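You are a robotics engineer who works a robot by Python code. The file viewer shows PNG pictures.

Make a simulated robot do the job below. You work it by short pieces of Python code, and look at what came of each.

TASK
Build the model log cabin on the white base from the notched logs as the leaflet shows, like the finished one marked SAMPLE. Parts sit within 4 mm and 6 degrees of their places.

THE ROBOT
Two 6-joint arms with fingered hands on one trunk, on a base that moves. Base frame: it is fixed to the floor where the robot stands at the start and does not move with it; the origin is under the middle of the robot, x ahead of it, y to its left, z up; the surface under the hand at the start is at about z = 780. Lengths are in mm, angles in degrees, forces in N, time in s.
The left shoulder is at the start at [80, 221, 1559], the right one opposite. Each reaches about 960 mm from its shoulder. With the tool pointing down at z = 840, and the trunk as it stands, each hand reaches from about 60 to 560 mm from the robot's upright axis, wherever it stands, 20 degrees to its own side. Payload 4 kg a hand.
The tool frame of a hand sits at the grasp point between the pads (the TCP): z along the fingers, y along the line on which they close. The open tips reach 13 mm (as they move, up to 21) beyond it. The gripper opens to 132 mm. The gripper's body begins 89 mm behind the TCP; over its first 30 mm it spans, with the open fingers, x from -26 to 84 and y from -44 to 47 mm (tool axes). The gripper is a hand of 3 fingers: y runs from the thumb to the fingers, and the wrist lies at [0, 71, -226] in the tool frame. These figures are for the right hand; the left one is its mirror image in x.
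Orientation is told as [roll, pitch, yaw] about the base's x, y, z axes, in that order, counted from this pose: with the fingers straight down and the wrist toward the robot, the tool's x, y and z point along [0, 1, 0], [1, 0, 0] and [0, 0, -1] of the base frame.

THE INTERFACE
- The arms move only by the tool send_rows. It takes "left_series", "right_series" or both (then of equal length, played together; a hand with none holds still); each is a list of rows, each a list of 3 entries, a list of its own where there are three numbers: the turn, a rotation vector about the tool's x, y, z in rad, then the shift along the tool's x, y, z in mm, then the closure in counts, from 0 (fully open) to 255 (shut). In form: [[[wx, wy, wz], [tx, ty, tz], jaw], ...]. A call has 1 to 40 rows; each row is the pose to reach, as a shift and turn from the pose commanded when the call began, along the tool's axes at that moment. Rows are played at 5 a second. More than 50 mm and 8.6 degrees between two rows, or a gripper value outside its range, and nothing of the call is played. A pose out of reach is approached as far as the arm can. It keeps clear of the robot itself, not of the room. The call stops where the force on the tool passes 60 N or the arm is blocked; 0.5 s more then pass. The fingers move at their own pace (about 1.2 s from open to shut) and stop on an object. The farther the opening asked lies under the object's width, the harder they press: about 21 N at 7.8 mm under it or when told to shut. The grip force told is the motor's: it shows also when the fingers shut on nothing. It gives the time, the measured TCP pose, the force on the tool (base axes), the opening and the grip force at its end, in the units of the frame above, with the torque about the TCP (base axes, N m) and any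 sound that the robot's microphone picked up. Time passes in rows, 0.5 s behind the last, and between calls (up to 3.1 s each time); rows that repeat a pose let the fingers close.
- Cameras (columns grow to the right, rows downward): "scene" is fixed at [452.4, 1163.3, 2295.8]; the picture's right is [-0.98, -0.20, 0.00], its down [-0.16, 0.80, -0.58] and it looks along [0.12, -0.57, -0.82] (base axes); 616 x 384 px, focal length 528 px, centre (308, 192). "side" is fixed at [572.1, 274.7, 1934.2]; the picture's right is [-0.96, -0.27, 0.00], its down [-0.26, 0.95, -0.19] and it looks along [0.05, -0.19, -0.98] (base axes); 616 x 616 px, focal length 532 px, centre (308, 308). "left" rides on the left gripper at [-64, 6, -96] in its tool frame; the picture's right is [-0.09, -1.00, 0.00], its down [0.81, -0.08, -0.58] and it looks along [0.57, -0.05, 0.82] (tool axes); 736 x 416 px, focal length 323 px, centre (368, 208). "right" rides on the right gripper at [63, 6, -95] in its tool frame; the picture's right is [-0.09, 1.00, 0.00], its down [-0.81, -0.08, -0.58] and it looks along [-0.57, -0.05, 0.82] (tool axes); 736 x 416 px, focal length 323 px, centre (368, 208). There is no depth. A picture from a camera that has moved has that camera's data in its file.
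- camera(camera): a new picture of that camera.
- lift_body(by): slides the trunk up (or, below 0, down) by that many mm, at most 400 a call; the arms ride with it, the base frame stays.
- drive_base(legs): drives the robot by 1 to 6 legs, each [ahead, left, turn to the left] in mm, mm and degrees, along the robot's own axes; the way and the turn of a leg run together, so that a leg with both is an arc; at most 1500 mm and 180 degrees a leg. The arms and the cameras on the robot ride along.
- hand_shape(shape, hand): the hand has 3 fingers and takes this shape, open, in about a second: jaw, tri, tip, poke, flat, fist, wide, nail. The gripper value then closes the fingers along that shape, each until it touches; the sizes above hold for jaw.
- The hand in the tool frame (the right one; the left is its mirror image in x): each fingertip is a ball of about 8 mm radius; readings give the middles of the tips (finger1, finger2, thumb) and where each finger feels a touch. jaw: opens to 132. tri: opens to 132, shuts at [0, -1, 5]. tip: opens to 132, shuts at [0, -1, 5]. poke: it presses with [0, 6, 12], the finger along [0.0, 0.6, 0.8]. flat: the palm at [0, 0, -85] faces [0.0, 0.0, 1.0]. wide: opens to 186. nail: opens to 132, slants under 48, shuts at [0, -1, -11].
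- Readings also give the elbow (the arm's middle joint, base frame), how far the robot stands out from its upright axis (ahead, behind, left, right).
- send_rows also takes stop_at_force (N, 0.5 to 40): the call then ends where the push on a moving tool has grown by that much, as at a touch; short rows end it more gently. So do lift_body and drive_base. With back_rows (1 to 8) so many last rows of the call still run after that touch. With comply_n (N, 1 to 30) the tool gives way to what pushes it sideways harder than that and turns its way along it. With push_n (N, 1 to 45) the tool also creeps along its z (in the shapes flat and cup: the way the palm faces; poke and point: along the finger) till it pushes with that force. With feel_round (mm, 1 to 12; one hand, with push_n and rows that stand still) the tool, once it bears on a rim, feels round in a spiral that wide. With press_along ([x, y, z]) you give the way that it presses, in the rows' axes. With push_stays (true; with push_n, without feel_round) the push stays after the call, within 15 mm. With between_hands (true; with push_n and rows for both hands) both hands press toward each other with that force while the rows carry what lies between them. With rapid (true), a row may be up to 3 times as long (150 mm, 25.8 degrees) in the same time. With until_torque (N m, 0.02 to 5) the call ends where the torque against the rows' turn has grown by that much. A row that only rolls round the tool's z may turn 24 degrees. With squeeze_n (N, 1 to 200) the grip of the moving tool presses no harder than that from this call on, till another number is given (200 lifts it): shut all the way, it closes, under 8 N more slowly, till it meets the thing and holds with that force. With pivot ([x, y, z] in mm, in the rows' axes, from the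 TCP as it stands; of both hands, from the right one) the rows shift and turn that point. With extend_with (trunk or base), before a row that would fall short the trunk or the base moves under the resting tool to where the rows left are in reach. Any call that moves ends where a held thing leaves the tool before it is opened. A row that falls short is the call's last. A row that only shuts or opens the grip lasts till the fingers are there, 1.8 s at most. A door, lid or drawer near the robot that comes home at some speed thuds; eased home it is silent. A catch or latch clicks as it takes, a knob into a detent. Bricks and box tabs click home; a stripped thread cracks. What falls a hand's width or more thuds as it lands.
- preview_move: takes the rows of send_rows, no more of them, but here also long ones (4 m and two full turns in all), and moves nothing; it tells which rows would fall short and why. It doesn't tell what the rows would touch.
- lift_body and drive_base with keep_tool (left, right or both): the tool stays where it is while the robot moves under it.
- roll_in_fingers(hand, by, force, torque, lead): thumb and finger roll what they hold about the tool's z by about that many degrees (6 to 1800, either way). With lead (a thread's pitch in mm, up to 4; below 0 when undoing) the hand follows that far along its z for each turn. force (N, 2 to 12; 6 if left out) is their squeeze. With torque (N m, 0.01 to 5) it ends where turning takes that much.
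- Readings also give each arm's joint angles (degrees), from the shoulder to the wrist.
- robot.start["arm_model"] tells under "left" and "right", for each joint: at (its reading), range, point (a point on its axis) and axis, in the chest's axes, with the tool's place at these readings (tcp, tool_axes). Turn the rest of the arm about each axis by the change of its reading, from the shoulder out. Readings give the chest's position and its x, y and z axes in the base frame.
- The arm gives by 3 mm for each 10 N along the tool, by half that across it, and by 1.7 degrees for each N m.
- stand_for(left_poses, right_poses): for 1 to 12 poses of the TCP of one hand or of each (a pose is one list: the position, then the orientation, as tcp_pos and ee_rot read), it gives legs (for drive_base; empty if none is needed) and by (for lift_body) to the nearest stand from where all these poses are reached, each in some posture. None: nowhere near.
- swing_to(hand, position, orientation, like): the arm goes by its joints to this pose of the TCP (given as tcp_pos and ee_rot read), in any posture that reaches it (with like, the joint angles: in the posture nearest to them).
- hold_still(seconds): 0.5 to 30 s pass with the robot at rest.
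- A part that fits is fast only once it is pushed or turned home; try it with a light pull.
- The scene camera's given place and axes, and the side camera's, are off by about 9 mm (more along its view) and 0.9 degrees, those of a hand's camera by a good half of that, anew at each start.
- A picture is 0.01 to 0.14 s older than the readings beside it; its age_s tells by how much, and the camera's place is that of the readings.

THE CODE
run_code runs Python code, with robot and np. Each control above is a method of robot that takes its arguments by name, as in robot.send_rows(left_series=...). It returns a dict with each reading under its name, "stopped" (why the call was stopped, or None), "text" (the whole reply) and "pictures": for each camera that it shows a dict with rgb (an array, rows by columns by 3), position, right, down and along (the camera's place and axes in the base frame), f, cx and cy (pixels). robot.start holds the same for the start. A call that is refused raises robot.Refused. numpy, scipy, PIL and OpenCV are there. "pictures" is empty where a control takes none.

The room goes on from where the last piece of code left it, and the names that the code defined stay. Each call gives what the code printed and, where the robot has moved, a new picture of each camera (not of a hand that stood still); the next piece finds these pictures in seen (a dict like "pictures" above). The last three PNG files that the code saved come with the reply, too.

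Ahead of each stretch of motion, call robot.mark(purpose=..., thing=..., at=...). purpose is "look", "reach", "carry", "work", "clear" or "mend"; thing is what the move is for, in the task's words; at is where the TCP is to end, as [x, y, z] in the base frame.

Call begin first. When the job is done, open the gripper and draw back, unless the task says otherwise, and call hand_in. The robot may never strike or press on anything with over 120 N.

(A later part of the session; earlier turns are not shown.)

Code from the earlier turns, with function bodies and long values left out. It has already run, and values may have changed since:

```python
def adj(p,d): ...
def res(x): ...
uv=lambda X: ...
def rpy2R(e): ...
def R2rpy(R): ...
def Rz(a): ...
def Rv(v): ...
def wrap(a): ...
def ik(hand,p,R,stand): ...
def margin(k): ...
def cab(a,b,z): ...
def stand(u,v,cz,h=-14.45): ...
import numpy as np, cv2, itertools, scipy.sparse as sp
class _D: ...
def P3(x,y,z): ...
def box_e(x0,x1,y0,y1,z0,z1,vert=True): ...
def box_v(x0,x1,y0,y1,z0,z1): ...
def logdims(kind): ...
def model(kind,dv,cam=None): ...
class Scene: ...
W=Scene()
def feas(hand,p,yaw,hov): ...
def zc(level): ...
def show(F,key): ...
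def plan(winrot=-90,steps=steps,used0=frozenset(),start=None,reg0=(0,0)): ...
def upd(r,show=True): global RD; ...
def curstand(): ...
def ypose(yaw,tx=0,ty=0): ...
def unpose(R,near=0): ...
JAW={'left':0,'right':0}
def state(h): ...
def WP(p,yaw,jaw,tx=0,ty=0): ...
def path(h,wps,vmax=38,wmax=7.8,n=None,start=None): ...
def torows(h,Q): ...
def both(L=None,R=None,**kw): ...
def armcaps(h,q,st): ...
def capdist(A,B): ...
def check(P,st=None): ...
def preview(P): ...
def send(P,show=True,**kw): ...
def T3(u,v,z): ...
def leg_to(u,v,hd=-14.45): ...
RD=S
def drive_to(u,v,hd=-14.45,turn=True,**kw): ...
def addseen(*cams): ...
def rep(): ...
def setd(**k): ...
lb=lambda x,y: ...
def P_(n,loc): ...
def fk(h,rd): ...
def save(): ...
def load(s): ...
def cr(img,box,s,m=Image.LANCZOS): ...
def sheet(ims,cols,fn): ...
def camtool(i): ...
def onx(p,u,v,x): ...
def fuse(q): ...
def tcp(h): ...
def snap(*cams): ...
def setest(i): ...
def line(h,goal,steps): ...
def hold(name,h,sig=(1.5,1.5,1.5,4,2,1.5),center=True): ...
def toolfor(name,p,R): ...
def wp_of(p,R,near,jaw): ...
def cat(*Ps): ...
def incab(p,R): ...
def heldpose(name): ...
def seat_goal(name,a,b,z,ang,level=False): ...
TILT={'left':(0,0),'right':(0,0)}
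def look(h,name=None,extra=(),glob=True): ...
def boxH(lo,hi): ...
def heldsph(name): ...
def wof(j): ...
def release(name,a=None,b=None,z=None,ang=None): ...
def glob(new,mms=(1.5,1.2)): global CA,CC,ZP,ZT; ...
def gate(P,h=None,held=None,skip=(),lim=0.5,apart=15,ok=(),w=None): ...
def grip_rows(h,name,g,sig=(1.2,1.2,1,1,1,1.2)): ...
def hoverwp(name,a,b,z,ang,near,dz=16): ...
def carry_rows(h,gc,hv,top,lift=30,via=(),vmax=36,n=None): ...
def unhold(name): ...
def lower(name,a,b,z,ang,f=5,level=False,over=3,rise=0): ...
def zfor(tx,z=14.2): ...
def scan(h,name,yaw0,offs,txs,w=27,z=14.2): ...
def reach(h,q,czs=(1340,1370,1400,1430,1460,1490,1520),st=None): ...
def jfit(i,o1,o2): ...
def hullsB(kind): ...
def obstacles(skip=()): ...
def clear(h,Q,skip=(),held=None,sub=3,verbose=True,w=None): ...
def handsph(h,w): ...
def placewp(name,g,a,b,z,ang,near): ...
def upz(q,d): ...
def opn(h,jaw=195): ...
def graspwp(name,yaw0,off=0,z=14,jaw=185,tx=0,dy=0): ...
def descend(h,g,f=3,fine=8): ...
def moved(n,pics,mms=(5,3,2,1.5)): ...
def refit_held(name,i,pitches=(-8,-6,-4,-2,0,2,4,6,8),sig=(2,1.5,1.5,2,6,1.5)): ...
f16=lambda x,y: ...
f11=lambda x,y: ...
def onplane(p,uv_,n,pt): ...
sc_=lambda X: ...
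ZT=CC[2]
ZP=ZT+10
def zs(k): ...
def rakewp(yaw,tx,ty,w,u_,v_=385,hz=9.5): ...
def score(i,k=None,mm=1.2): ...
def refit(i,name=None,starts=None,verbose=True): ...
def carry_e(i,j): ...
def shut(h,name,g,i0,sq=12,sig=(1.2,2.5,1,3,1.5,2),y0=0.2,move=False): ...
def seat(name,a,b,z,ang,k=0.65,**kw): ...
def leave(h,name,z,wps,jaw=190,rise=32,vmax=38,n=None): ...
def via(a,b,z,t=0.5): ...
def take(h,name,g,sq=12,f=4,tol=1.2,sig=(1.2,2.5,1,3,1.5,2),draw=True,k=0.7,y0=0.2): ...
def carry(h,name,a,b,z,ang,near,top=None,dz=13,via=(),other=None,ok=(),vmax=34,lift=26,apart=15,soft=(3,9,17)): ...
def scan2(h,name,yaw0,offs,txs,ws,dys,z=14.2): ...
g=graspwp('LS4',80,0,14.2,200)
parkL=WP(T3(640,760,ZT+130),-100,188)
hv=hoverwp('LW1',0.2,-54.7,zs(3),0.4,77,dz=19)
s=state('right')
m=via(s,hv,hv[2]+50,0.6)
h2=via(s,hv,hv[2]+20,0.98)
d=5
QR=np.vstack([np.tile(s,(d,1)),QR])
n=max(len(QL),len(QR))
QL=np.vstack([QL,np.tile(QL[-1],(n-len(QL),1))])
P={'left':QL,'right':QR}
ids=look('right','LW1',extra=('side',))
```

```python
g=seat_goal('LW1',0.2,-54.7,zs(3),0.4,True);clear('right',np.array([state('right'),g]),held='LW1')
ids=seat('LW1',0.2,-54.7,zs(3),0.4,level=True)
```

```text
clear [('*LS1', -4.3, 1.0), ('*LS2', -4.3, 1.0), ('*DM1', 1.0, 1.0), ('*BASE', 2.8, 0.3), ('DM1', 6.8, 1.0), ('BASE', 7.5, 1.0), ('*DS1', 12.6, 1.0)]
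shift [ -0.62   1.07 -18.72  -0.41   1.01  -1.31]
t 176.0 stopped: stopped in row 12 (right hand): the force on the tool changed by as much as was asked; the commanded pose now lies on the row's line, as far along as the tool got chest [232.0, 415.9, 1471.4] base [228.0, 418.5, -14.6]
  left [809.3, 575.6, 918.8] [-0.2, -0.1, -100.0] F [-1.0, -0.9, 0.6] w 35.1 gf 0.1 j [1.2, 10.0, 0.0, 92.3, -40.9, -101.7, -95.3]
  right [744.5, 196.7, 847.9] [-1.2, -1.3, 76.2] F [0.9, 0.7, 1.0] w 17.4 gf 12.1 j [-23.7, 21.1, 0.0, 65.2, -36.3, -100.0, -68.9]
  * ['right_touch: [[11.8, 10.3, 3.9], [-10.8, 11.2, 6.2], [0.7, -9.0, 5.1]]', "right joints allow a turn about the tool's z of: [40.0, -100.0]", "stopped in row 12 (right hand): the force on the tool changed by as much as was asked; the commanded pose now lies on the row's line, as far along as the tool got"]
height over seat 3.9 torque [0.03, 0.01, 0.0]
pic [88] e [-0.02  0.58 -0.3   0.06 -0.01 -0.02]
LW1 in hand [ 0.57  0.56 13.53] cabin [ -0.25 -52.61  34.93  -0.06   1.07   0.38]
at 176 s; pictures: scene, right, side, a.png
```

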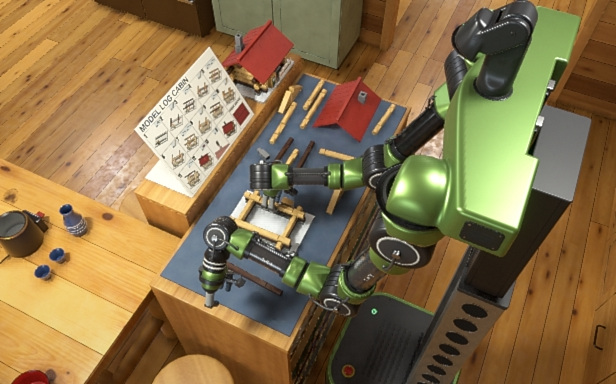

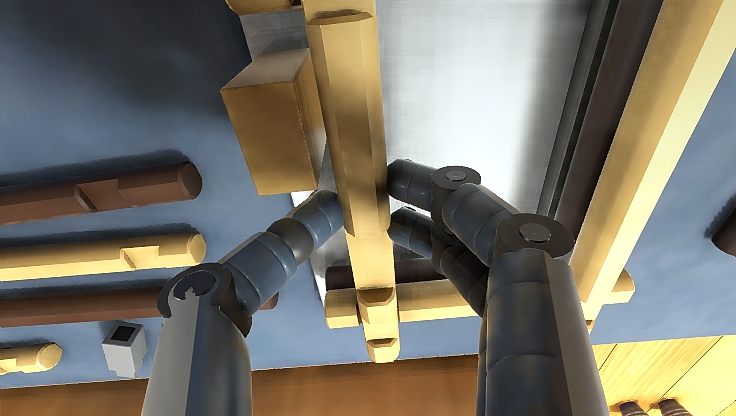

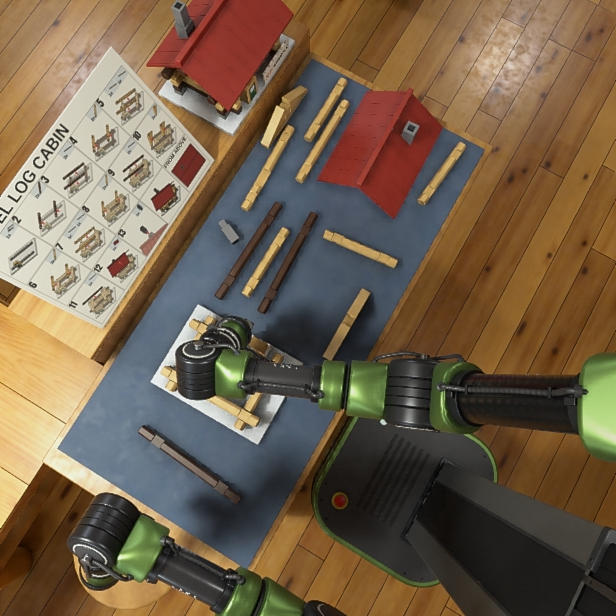

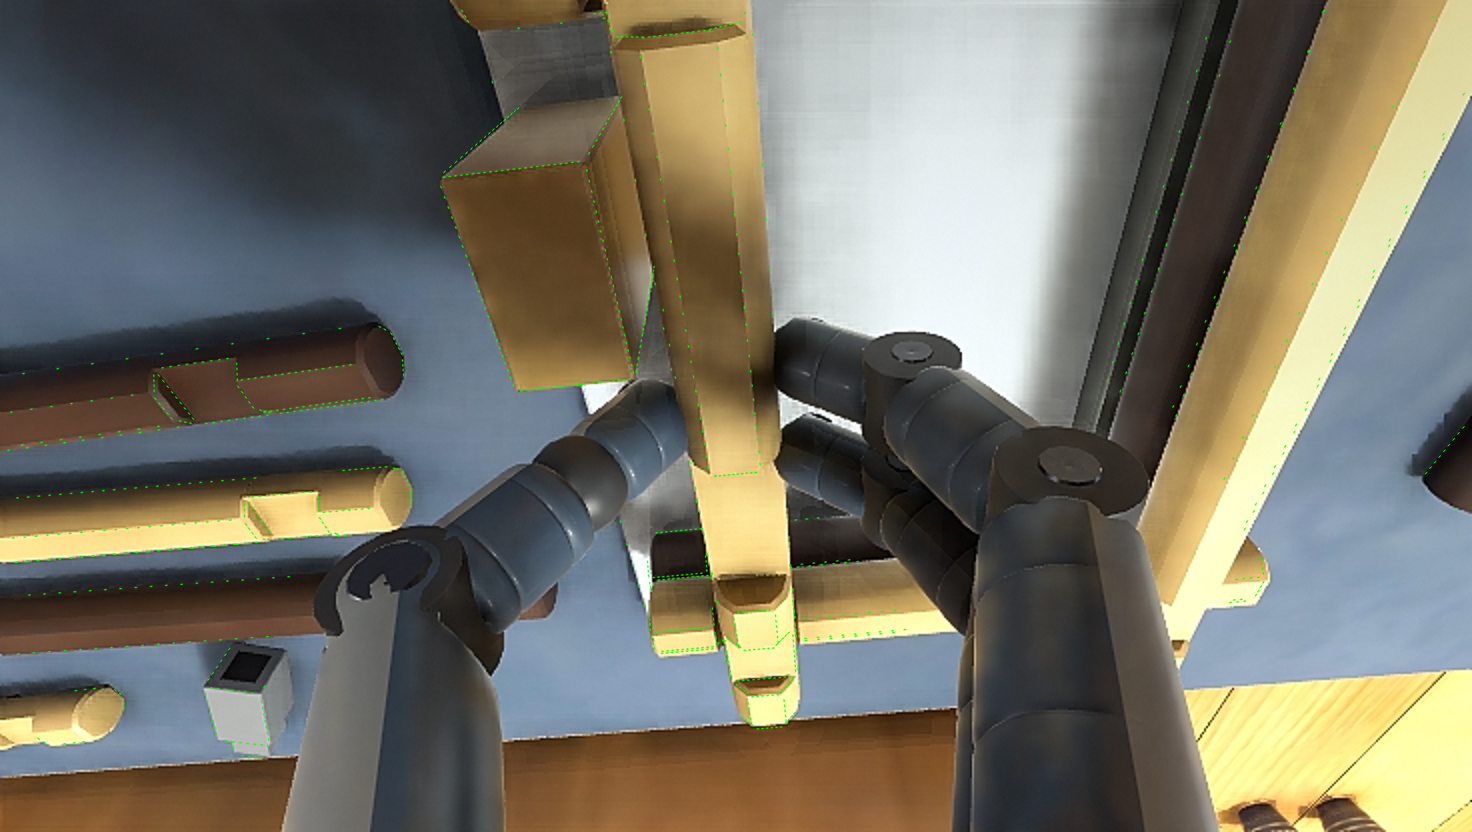

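```python
def cabfit(names,pics,mms=(2.5,1.5,1.2),show=True):
    fr=[]
    for n in names:
        k=W.world[n];fr.append(k)
        for i in pics:W.pics[i]['world'][n]=k
    W.fit(pics,mms=mms,cams=False,dims=False,free=fr)
    if show:
        for n in names:
            p,R=W.pose(W.world[n],W.pics[pics[-1]]);print(n,incab(p,R))
cabfit(['LS1','LS2','LL1'],[85,86,87,88]);setest(88)
print(incab(*heldpose('LW1')))
robot.mark(purpose='carry',thing='window log, cut up (step 5, front wall)',at=[float(x) for x in seat_goal('LW1',0.2,-54.9,zs(3),0.3)[:3]])
TILT['right']=tuple(state('right')[4:6])
ids=seat('LW1',0.2,-54.9,zs(3),0.3,k=1,rise=1.0)
```

```text
LS1 [79.47  1.3  22.92 90.05  0.   -0.  ]
LS2 [-80.25  -0.65  21.48  89.99   0.    -0.  ]
LL1 [  -0.46   55.83   32.57 -179.3     0.      0.  ]
[ -0.34 -52.57  35.05  -0.06   1.1    0.37]
shift [-0.09 -2.35 -3.75  0.36  0.    0.  ]
t 178.3 stopped: stopped in row 8 (right hand): the force on the tool changed by as much as was asked; the commanded pose now lies on the row's line, as far along as the tool got chest [232.0, 416.0, 1471.4] base [228.0, 418.5, -14.6]
  left [809.3, 575.7, 918.8] [-0.2, -0.1, -100.0] F [0.4, 0.5, 0.4] w 35.1 gf 0.0 j [1.2, 10.0, 0.0, 92.3, -40.9, -101.7, -95.3]
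  right [744.5, 194.8, 844.6] [-1.3, -1.3, 76.2] F [-0.5, -0.2, 1.3] w 17.4 gf 12.2 j [-23.4, 21.0, 0.0, 64.9, -36.3, -99.5, -68.9]
  * ['right_touch: [[11.0, 10.8, 3.9], [-12.4, 10.2, 5.0], [-0.2, -9.0, 3.9]]', "right joints allow a turn about the tool's z of: [40.0, -100.0]", "stopped in row 8 (right hand): the force on the tool changed by as much as was asked; the commanded pose now lies on the row's line, as far along as the tool got"]
height over seat 0.7 torque [-0.02, -0.03, 0.0]
pic [89] e [-0.5   0.44 -0.1   0.05  0.04  0.11]
LW1 in hand [ 0.71  0.56 14.28] cabin [ -0.37 -55.25  31.73   0.17   0.41   0.69]
at 178 s; pictures: scene, side, a.png
```

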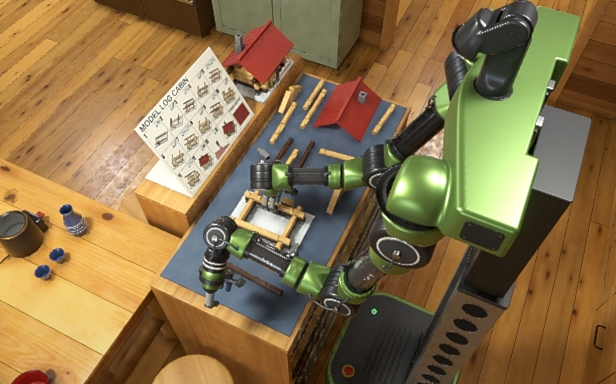

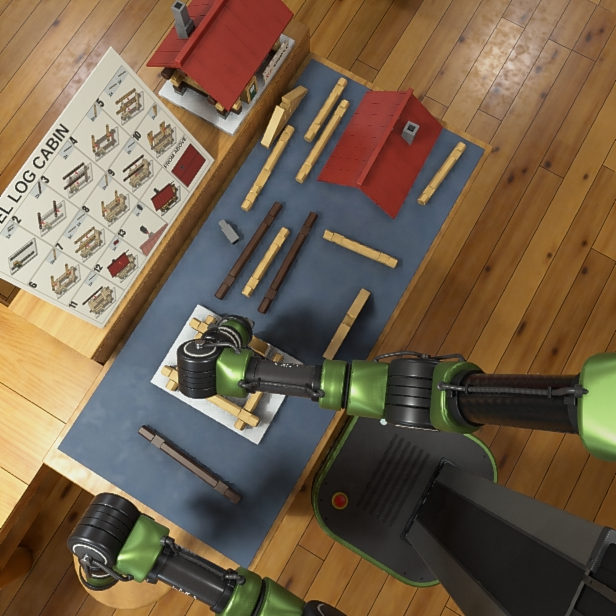

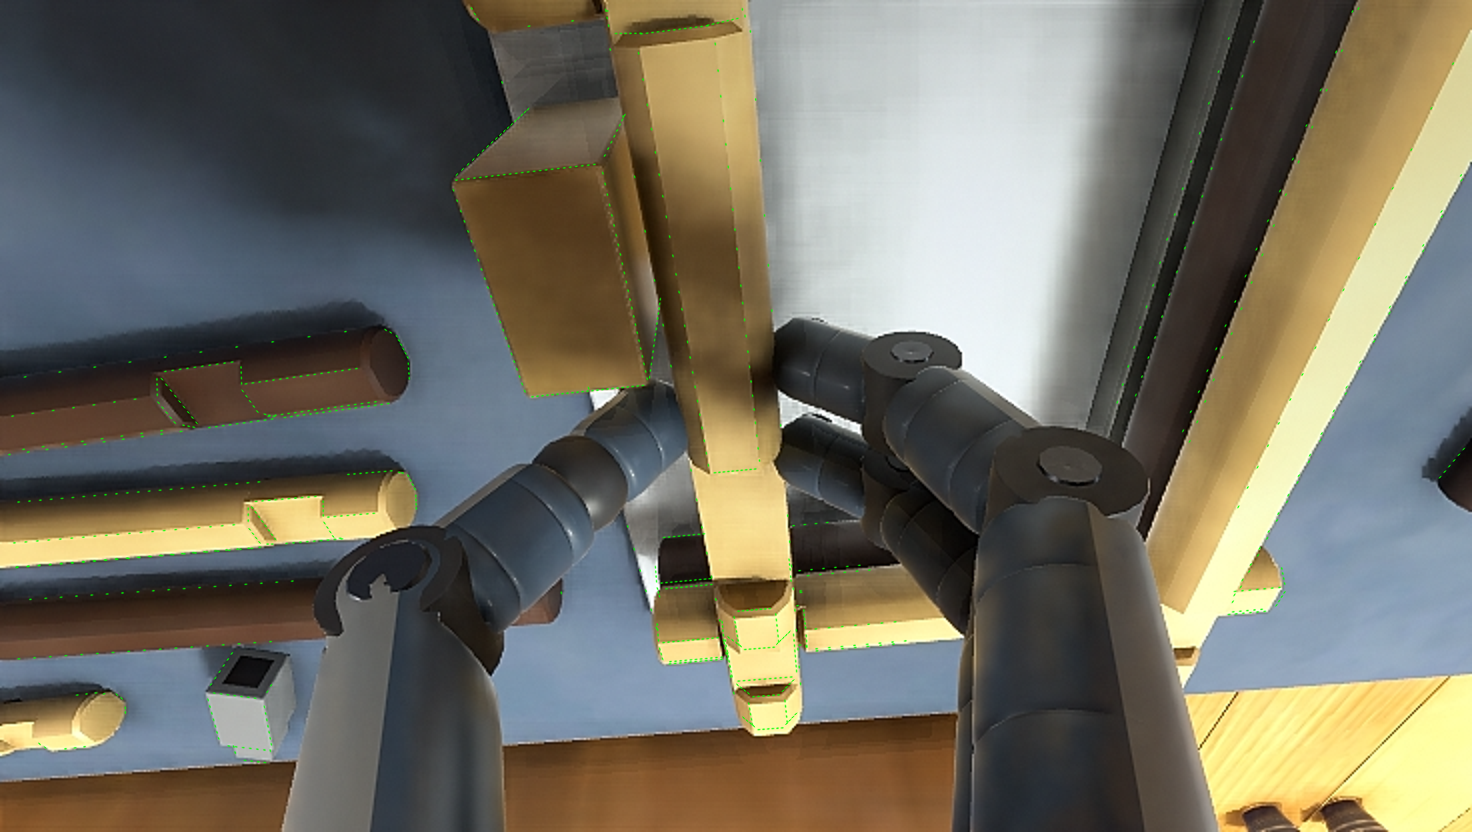

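```python
g4=graspwp('LS4',80,0,14.0,186);hv=upz(g4,27);s=opn('right',190)
Q=leave('right','LW1',zs(3)+0.3,[via(s,hv,ZT+112,0.3),via(s,hv,ZT+95,0.8),upz(hv,14),hv],jaw=192,rise=36)
P={'right':Q};gate(P,ok=('LW1',));print(len(Q))
robot.mark(purpose='reach',thing='light short log (step 6, near end)',at=[float(x) for x in g4[:3]])
r=send(P);ids=look('right',extra=('side',));moved('LS4',ids,mms=(2.5,1.5,1.2));W.draw(ids[0],None,2,'a.png')
g4=graspwp('LS4',80,0,14.0,186);print((g4-state('right')).round(1))
```

```text
rows 13 arms apart 132 {'right': (np.float64(9.0), 2, 8, [-17.0, -0.0, 90.0, -37.0, -75.0, -109.0])}
clear [('LW1', 5.1, 0.0), ('BASE', 7.5, 0.0), ('DM1', 13.6, 0.0), ('LS4', 19.0, 12.0), ('table', 28.1, 12.0)]
13
t 182.5 stopped: None chest [232.2, 414.6, 1472.9] base [228.0, 418.5, -14.6]
  left [810.5, 575.2, 918.4] [-0.2, -0.1, -100.0] F [1.2, -0.5, 0.4] w 35.1 gf 0.0 j [1.2, 10.0, 0.0, 92.2, -40.9, -101.7, -95.3]
  right [559.7, -87.7, 831.3] [0.3, 0.0, 81.7] F [-0.7, 0.9, -0.3] w 36.4 gf 0.1 j [17.6, -0.7, 0.0, 90.4, -37.5, -74.6, -108.8]
  * ["right joints allow a turn about the tool's z of: [70.0, -50.0]"]
pic [90, 91] e [-0.83 -0.94  0.17 -0.06  0.04  0.03]
LS4 moved [-0.1 -0.9  0. ] 0.1
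[  0.2  -0.5 -28.    0.1  -0.   -0.2   0. ]
at 182 s; pictures: scene, right, side, a.png
```

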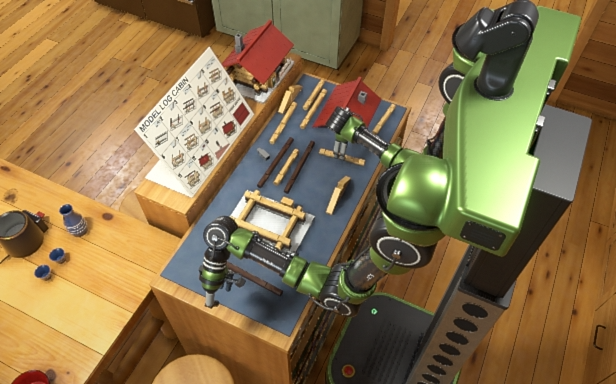

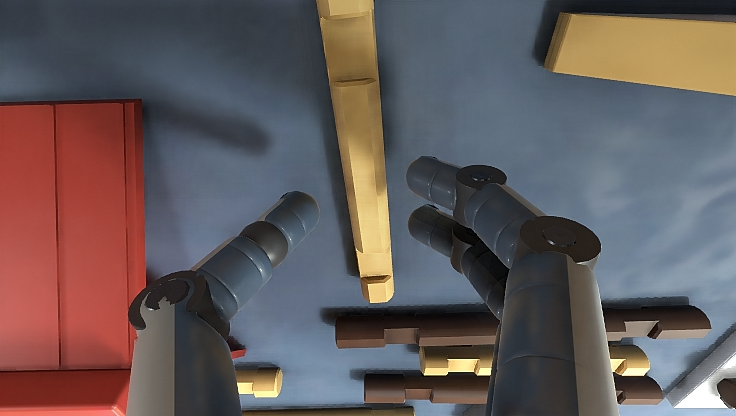

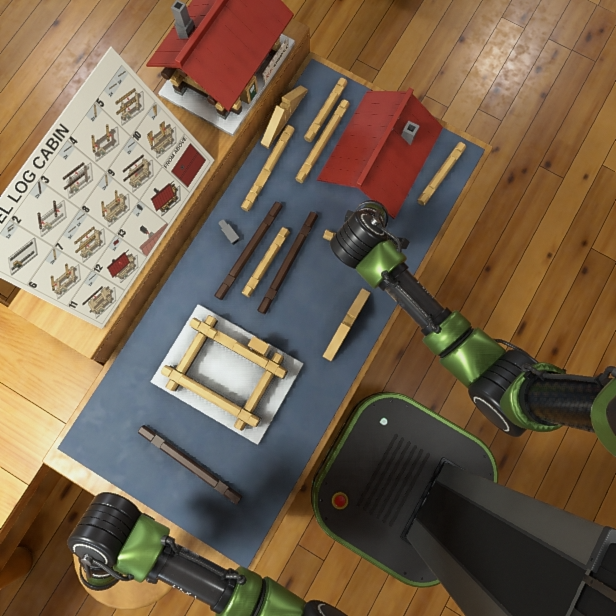

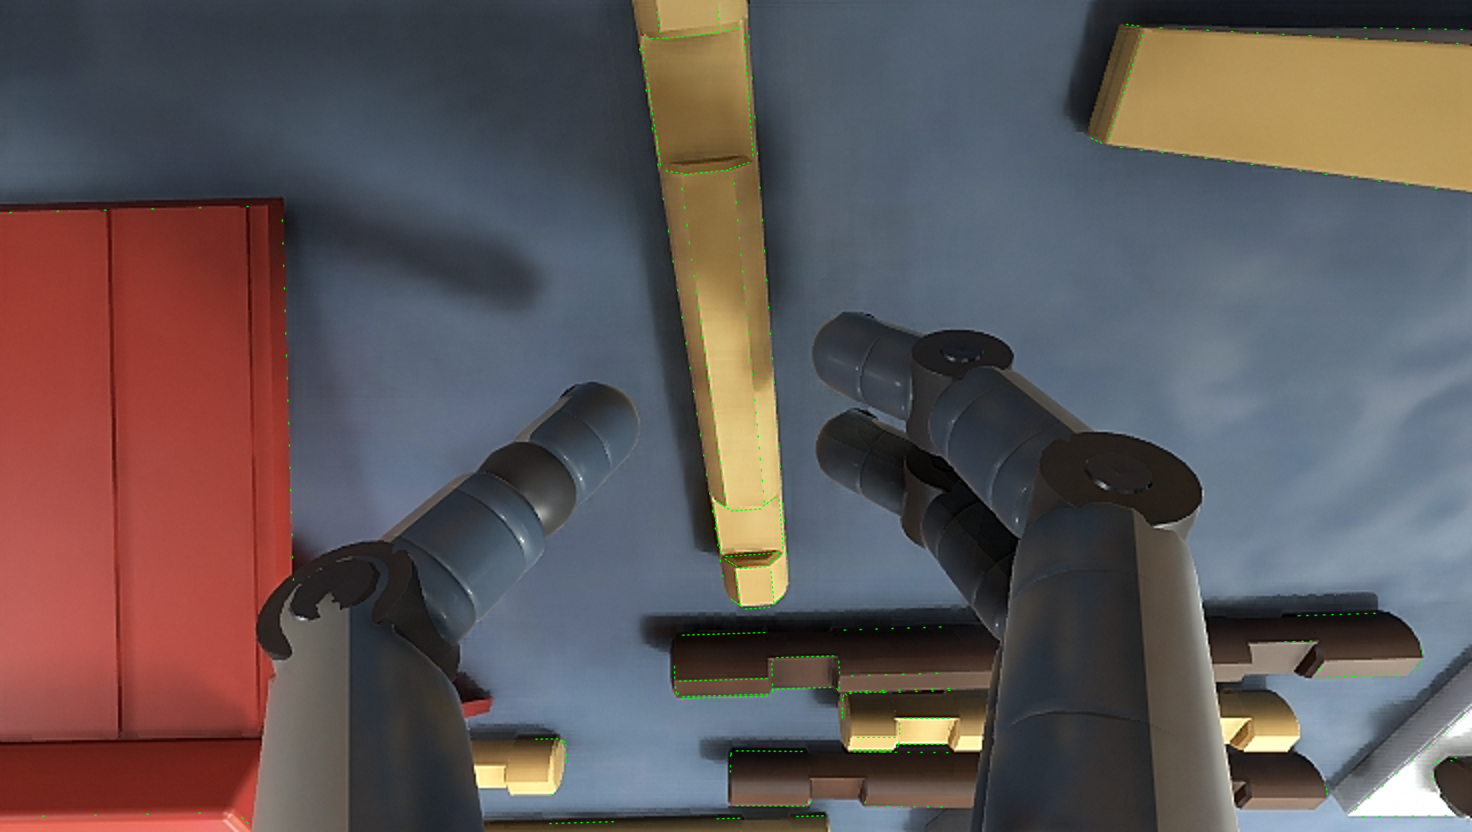

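```python
ids=take('right','LS4',g4,sq=9);print(RD['right_fingertips'])
```

```text
clear [('table', 1.1, 8.0), ('LS4', 7.3, 8.0), ('ROOF', 34.6, 8.0)]
shift [  0.2  -0.3 -28.    0.1  -0.   -0.2]
t 184.6 stopped: None chest [232.2, 414.5, 1473.0] base [228.0, 418.5, -14.6]
  left [810.5, 575.2, 918.4] [-0.2, -0.1, -100.0] F [0.5, -0.6, -0.7] w 35.1 gf 0.0 j [1.2, 10.0, 0.0, 92.2, -40.9, -101.7, -95.3]
  right [560.9, -89.4, 802.4] [0.2, 0.0, 81.7] F [0.4, 1.0, 2.7] w 36.4 gf 0.2 j [17.6, 0.4, 0.0, 84.4, -38.5, -70.7, -105.6]
  * ['right_touch: [-, -, [-1.2, -29.1, 14.1]]', "right joints allow a turn about the tool's z of: [90.0, -50.0]"]
pic [92] e [ 0.33 -1.06  1.35 -0.    0.13  0.06]
left to go [-1.6  1.7 -0.2  0.1 -0.  -0.3]
t 185.4 stopped: None chest [232.0, 414.6, 1473.0] base [228.0, 418.5, -14.6]
  left [810.4, 575.2, 918.3] [-0.2, -0.1, -100.0] F [-0.5, 0.8, -0.4] w 35.1 gf 0.0 j [1.2, 10.0, 0.0, 92.2, -40.9, -101.6, -95.3]
  right [561.4, -89.6, 802.8] [0.2, 0.1, 81.7] F [-0.6, -1.2, 2.4] w 21.9 gf 0.0 j [17.6, 0.4, 0.0, 84.4, -38.6, -70.6, -105.5]
  * ['left_mean force: [-0.13, -0.3, -0.04]', 'right_mean force: [0.15, -1.11, 2.82]', 'right_touch: [-, -, [-0.8, -20.8, 15.1]]', "right joints allow a turn about the tool's z of: [90.0, -50.0]"]
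LS4 in hand [ 2.26 -0.29  4.77] cabin [-114.6  -377.27   -9.81 -174.06    1.      0.28] score 95
[[11.6, 17.7, 4.9], [-12.3, 19.0, 5.5], [0.1, -20.6, 4.3]]
at 185 s; pictures: scene, right, side, a.png
```

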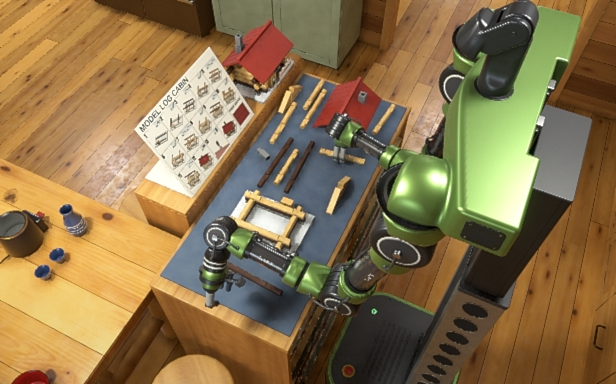

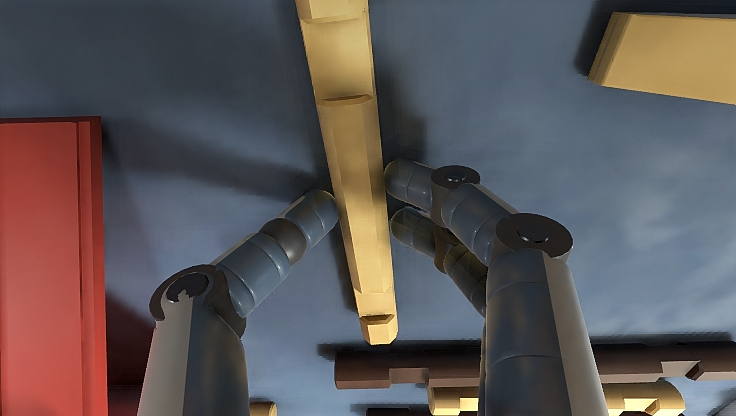

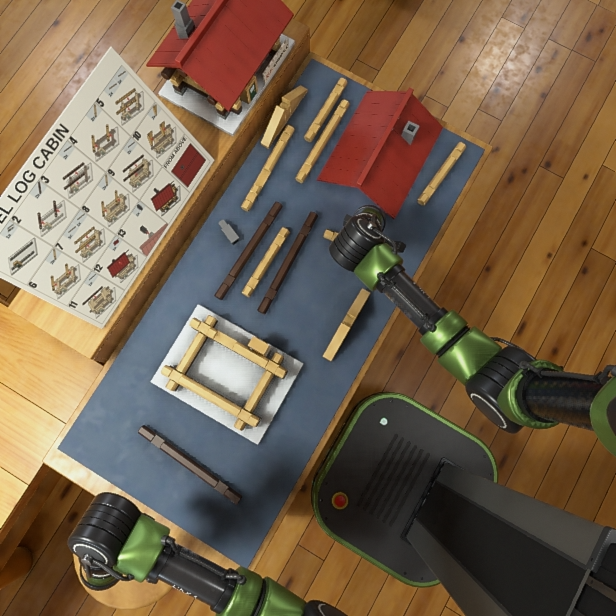

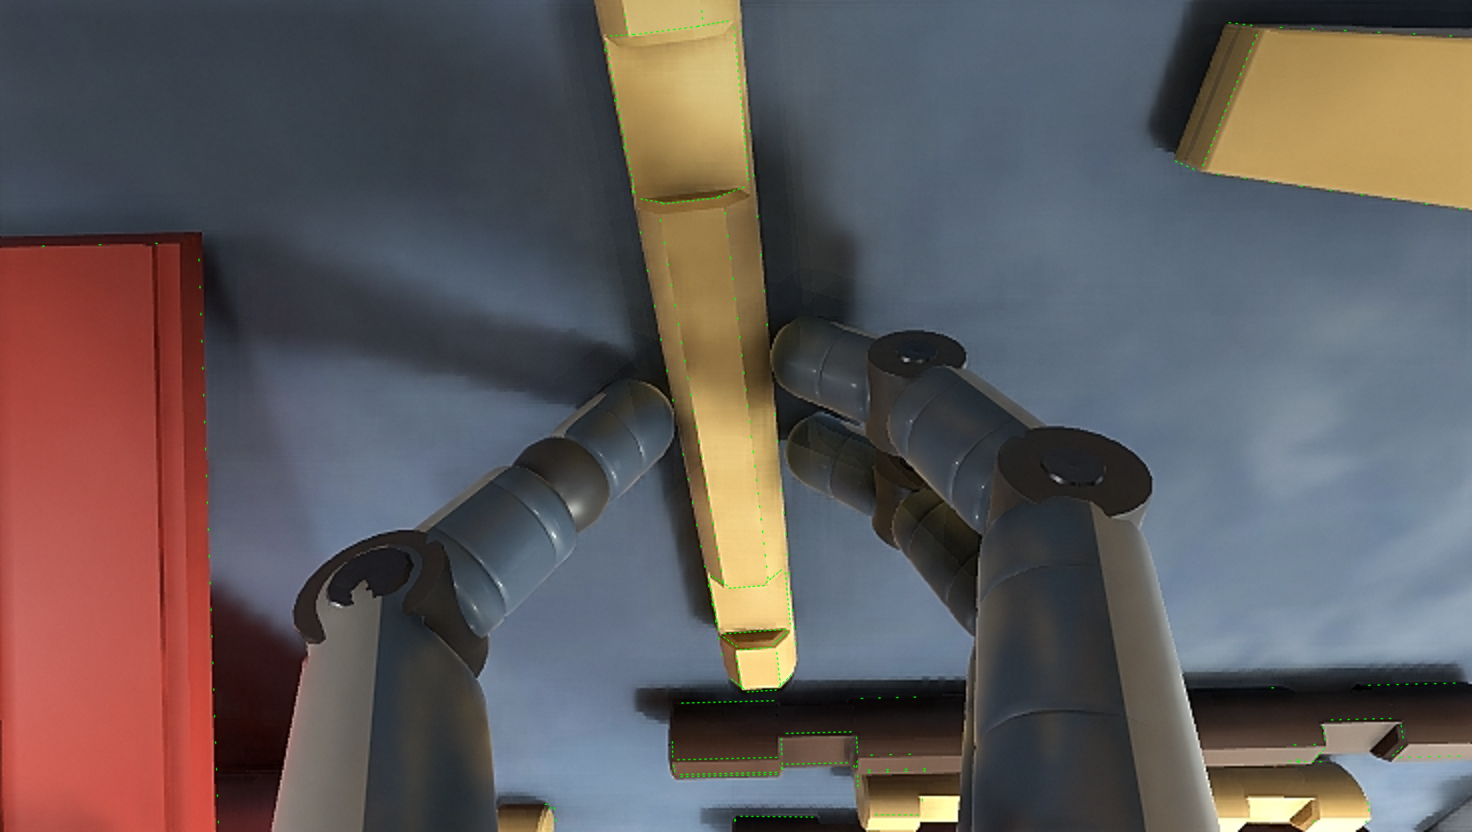

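```python
unhold('LS4');W.pics[93]['world']['LS4']=W.world['LS4']
W.fit([93],mms=(2,1.2),cams=False,dims=False,free=[]);setest(93)
s=state('right');g=s.copy();g[:2]+=0.5*(g4-s)[:2];g[2]+=1.0;print(s.round(1))
JAW['right']=255
ids=shut('right','LS4',g,93,sq=9,move=True);print(RD['right_fingertips']);W.draw(ids[0],None,2,'a.png')
```

```text
[560.5 -91.  803.5  81.8   0.2   0.1 255. ]
t 186.5 stopped: None chest [232.2, 414.5, 1472.9] base [228.0, 418.5, -14.6]
  left [810.5, 575.2, 918.5] [-0.2, -0.1, -100.0] F [0.4, 0.1, -0.5] w 35.1 gf 0.1 j [1.2, 10.0, 0.0, 92.3, -40.9, -101.7, -95.3]
  right [560.4, -88.8, 803.4] [0.3, -0.1, 81.7] F [-0.2, 0.1, 0.8] w 18.0 gf 9.3 j [17.7, 0.3, 0.0, 84.5, -38.4, -70.7, -105.7]
  * ['right_touch: [[10.8, 9.1, 4.2], [-12.4, 10.4, 4.5], [0.6, -10.3, 4.2]]', "right joints allow a turn about the tool's z of: [90.0, -50.0]"]
LS4 in hand [ 1.16 -0.23  5.14] cabin [-114.35 -376.87  -10.39 -173.17   -0.65    1.27] score 90
[[12.2, 16.0, 5.1], [-12.6, 18.0, 4.5], [-0.2, -15.8, 2.5]]
at 186 s; pictures: scene, side, a.png
```

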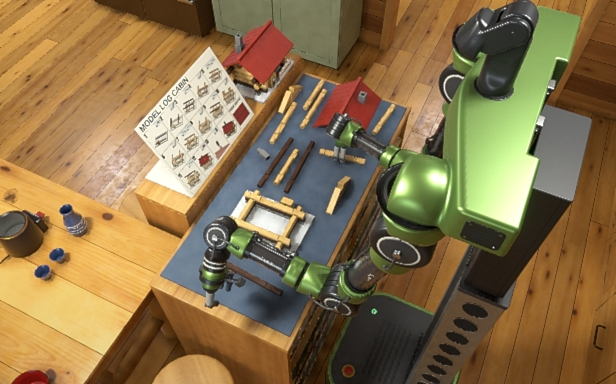

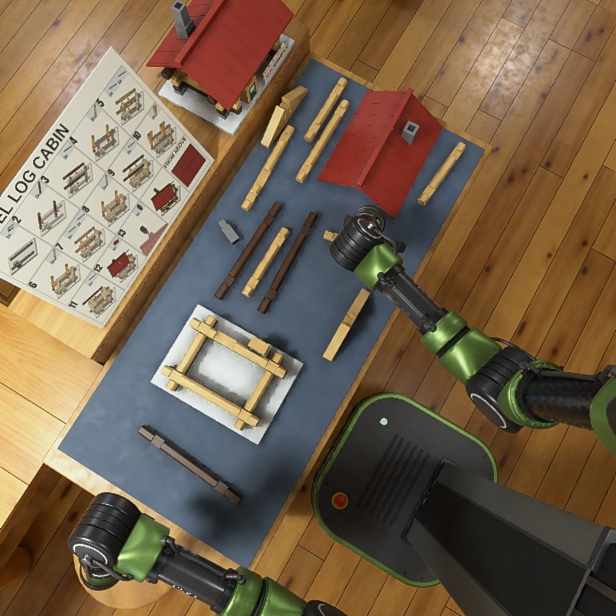

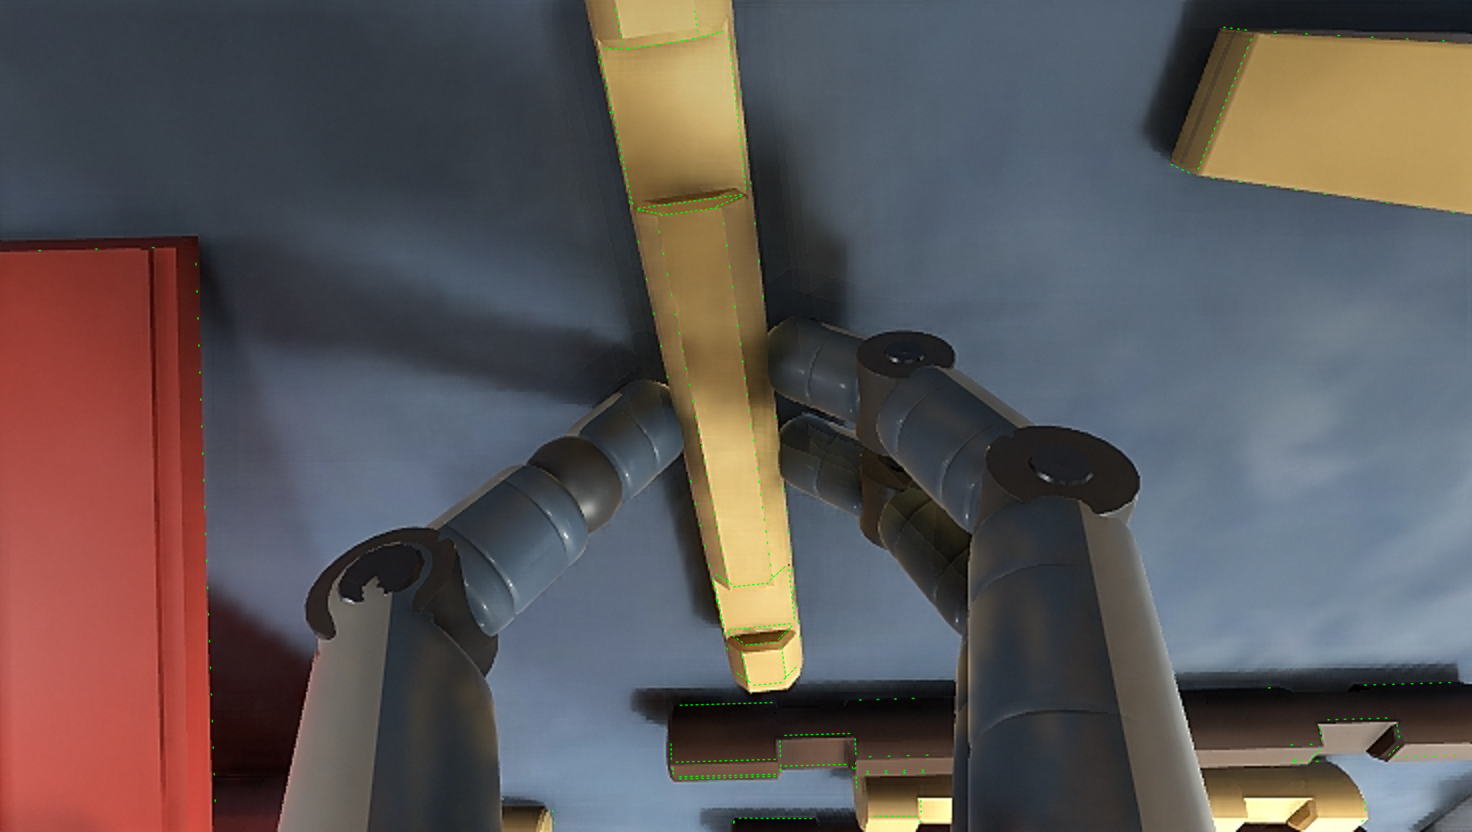

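```python
refit_held('LS4',ids[0],pitches=(-2,-1,0,1,2),sig=(2,1.5,1.5,2,2,1.5))
for n in ('LW1','LL1'):print(n,incab(*W.pose(W.world[n],W.pics[-1])))
hv=hoverwp('LS4',-80.3,0.2,zs(4)+0.5,-90,167,dz=13);gc=opn('right',255)
m1=via(gc,hv,ZT+100,0.22);m2=via(gc,hv,ZT+108,0.6)
P,hv=carry('right','LS4',-80.3,0.2,zs(4)+0.5,-90,167,via=[m1,m2],top=ZT+112,vmax=32,lift=30)
robot.mark(purpose='carry',thing='light short log (step 6, near end)',at=[float(x) for x in upz(hv,-13)[:3]])
r=send(P);ids=look('right','LS4');W.draw(ids[0],None,2,'a.png')
```

```text
-2 91; -1 96; 0 89; 1 89; 2 70; 
 LS4 [ 0.95 -0.26 13.66] [-114.07 -376.66   -9.42 -173.08    0.22    0.95]
LW1 [ -0.31 -55.35  31.6    0.17   0.     0.  ]
LL1 [  -0.46   55.83   32.57 -179.3     0.      0.  ]
rows 18 arms apart 131 {'right': (np.float64(26.2), 16, 6, [31.0, -0.0, 97.0, -22.0, -64.0, -145.0])}
clear [('*table', 2.8, 0.0), ('table', 4.3, 0.0), ('*LL1', 7.0, 17.0), ('*LW1', 7.8, 17.0), ('*LS2', 14.0, 17.0), ('LS2', 17.9, 17.0), ('*BASE', 18.8, 17.0)]
t 190.8 stopped: None chest [232.8, 416.4, 1472.2] base [228.0, 418.5, -14.6]
  left [810.5, 575.6, 918.2] [-0.2, -0.1, -100.0] F [0.6, -1.3, -0.8] w 35.1 gf 0.0 j [1.2, 10.0, 0.0, 92.3, -40.9, -101.7, -95.3]
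  right [678.9, 271.9, 866.2] [0.4, -0.7, 165.1] F [0.4, -0.8, -0.5] w 16.9 gf 9.2 j [-31.5, -0.9, 0.0, 96.6, -22.5, -62.8, -144.0]
  * ['right_touch: [[11.1, 8.7, 5.2], [-11.8, 10.5, 3.9], [0.1, -11.4, 4.1]]', "right joints allow a turn about the tool's z of: [90.0, -20.0]"]
pic [95] e [-0.68 -0.22 -0.38 -0.06  0.    0.05]
LS4 in hand [ 0.72 -0.88 14.  ] cabin [-82.03   2.42  53.   -89.96   0.66  -0.82]
at 191 s; pictures: scene, right, side, a.png
```

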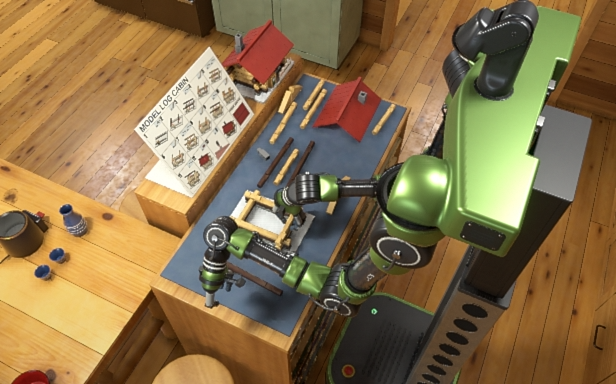

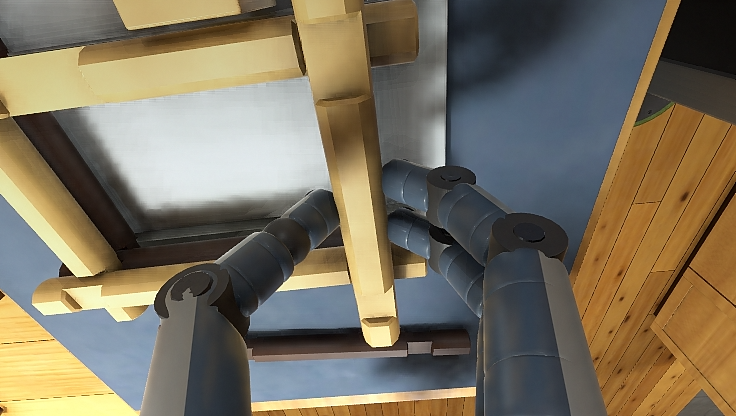

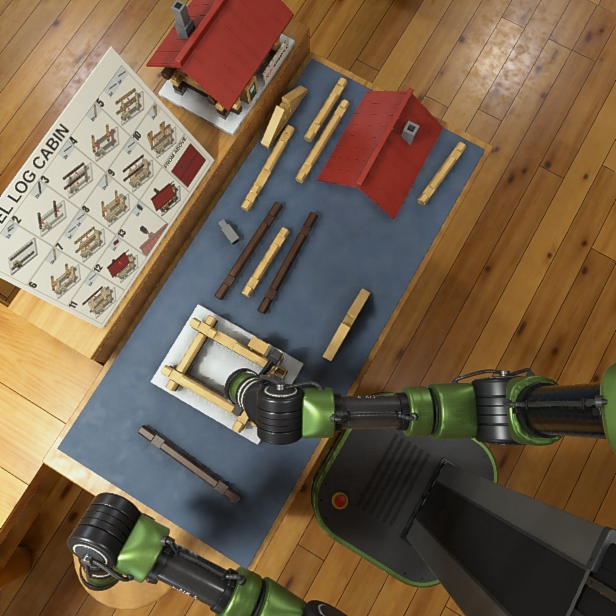

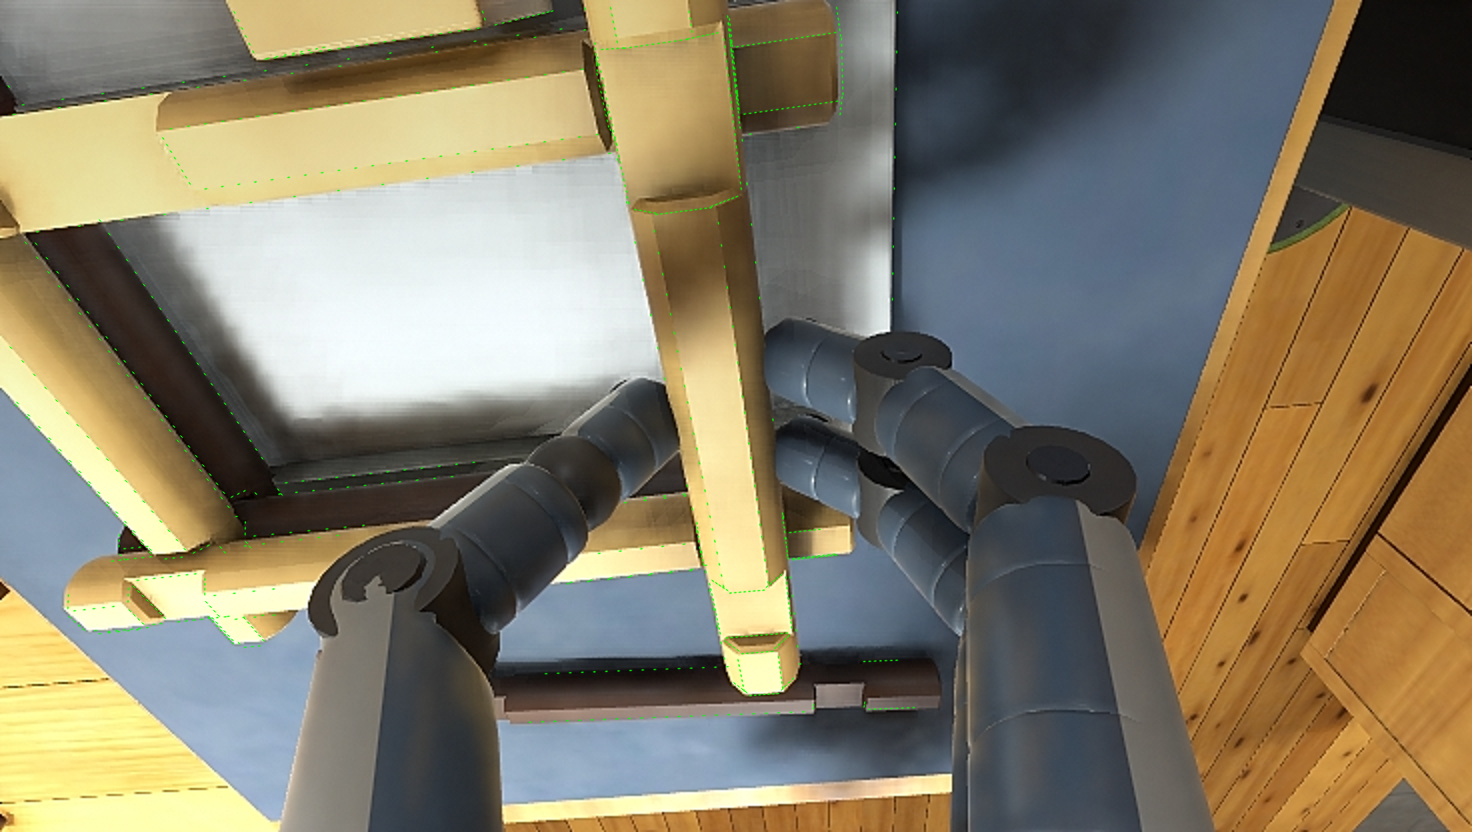

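```python
def seat2(name,a,b,z,ang,k1=0.6,k2=0.8,level=True,gap=6.5,f=5,draw=True):
    h=W.inst[W.world[name]]['hand'];c=incab(*heldpose(name));s=state(h)
    g=seat_goal(name,c[0]+k1*(a-c[0]),c[1]+k1*(b-c[1]),z+gap,ang,level)
    n=max(2,int(np.ceil((s[2]-g[2])/4)));Q=np.array([s+(g-s)*(i+1)/n for i in range(n)])
    for i in range(n):Q[i,[0,1,3,4,5]]=(s+(g-s)*min(1,(i+1)/2))[[0,1,3,4,5]]
    r=send({h:Q},show=False,stop_at_force=f)
    if r['stopped']:print(r['stopped'])
    ids=look(h,name);c=incab(*heldpose(name));TILT[h]=tuple(state(h)[4:6])
    if r['stopped'] or np.hypot(c[0]-a,c[1]-b)>3.5:
        W.draw(ids[0],None,2,'a.png');return ids
    return seat(name,a,b,z,ang,k=k2,f=f)
refit(95,'LS4',starts=[(0,0,0),(-1.5,0,0),(1.5,0,0),(0,1.5,0),(0,-1.5,0)])
ids=seat2('LS4',-80.3,0.2,zs(4)+0.5,-90)
```

```text
(0, 0, 0) 329 [-0.8 -0.2 -0.3]; (-1.5, 0, 0) 333 [-1.2 -0.1 -0.3]; (1.5, 0, 0) 334 [-0.7 -0.2 -0.4]; (0, 1.5, 0) 279 [-0.3  0.8 -0.9]; (0, -1.5, 0) 324 [-0.9 -0.2 -0.3]; 
best e [-0.69 -0.22 -0.37 -0.07  0.    0.04]
LS4 in hand [ 0.72 -0.88 14.05] cabin [-82.04   2.42  52.97 -89.96   0.64  -0.82]
pic [96] e [-0.42 -0.13  0.14 -0.06 -0.02  0.01]
LS4 in hand [ 0.73 -0.86 14.  ] cabin [-81.01   0.57  48.24 -89.93  -0.07  -0.09]
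shift [ 0.48 -0.42 -6.44 -0.07  0.    0.  ]
t 193.6 stopped: None chest [232.7, 416.4, 1472.3] base [228.0, 418.5, -14.6]
  left [810.6, 575.6, 918.3] [-0.2, -0.1, -100.0] F [-0.7, 0.6, 0.0] w 35.1 gf 0.2 j [1.2, 10.0, 0.0, 92.2, -40.9, -101.7, -95.3]
  right [679.3, 270.2, 854.5] [1.2, 0.1, 165.1] F [-0.2, -0.7, 2.3] w 16.9 gf 8.8 j [-31.8, -0.9, 0.0, 94.4, -24.1, -60.6, -142.6]
  * ['right_touch: [[10.4, 9.3, 5.4], [-11.7, 9.6, 3.8], [0.2, -11.2, 3.6]]', "right joints allow a turn about the tool's z of: [90.0, -20.0]"]
height over seat -0.4 torque [0.04, 0.01, 0.02]
pic [97] e [-0.94  0.03  0.42 -0.16 -0.07  0.03]
LS4 in hand [ 0.73 -0.85 13.74] cabin [-80.68   1.24  41.58 -89.89  -0.01   0.07]
at 194 s; pictures: scene, right, side, a.png
```

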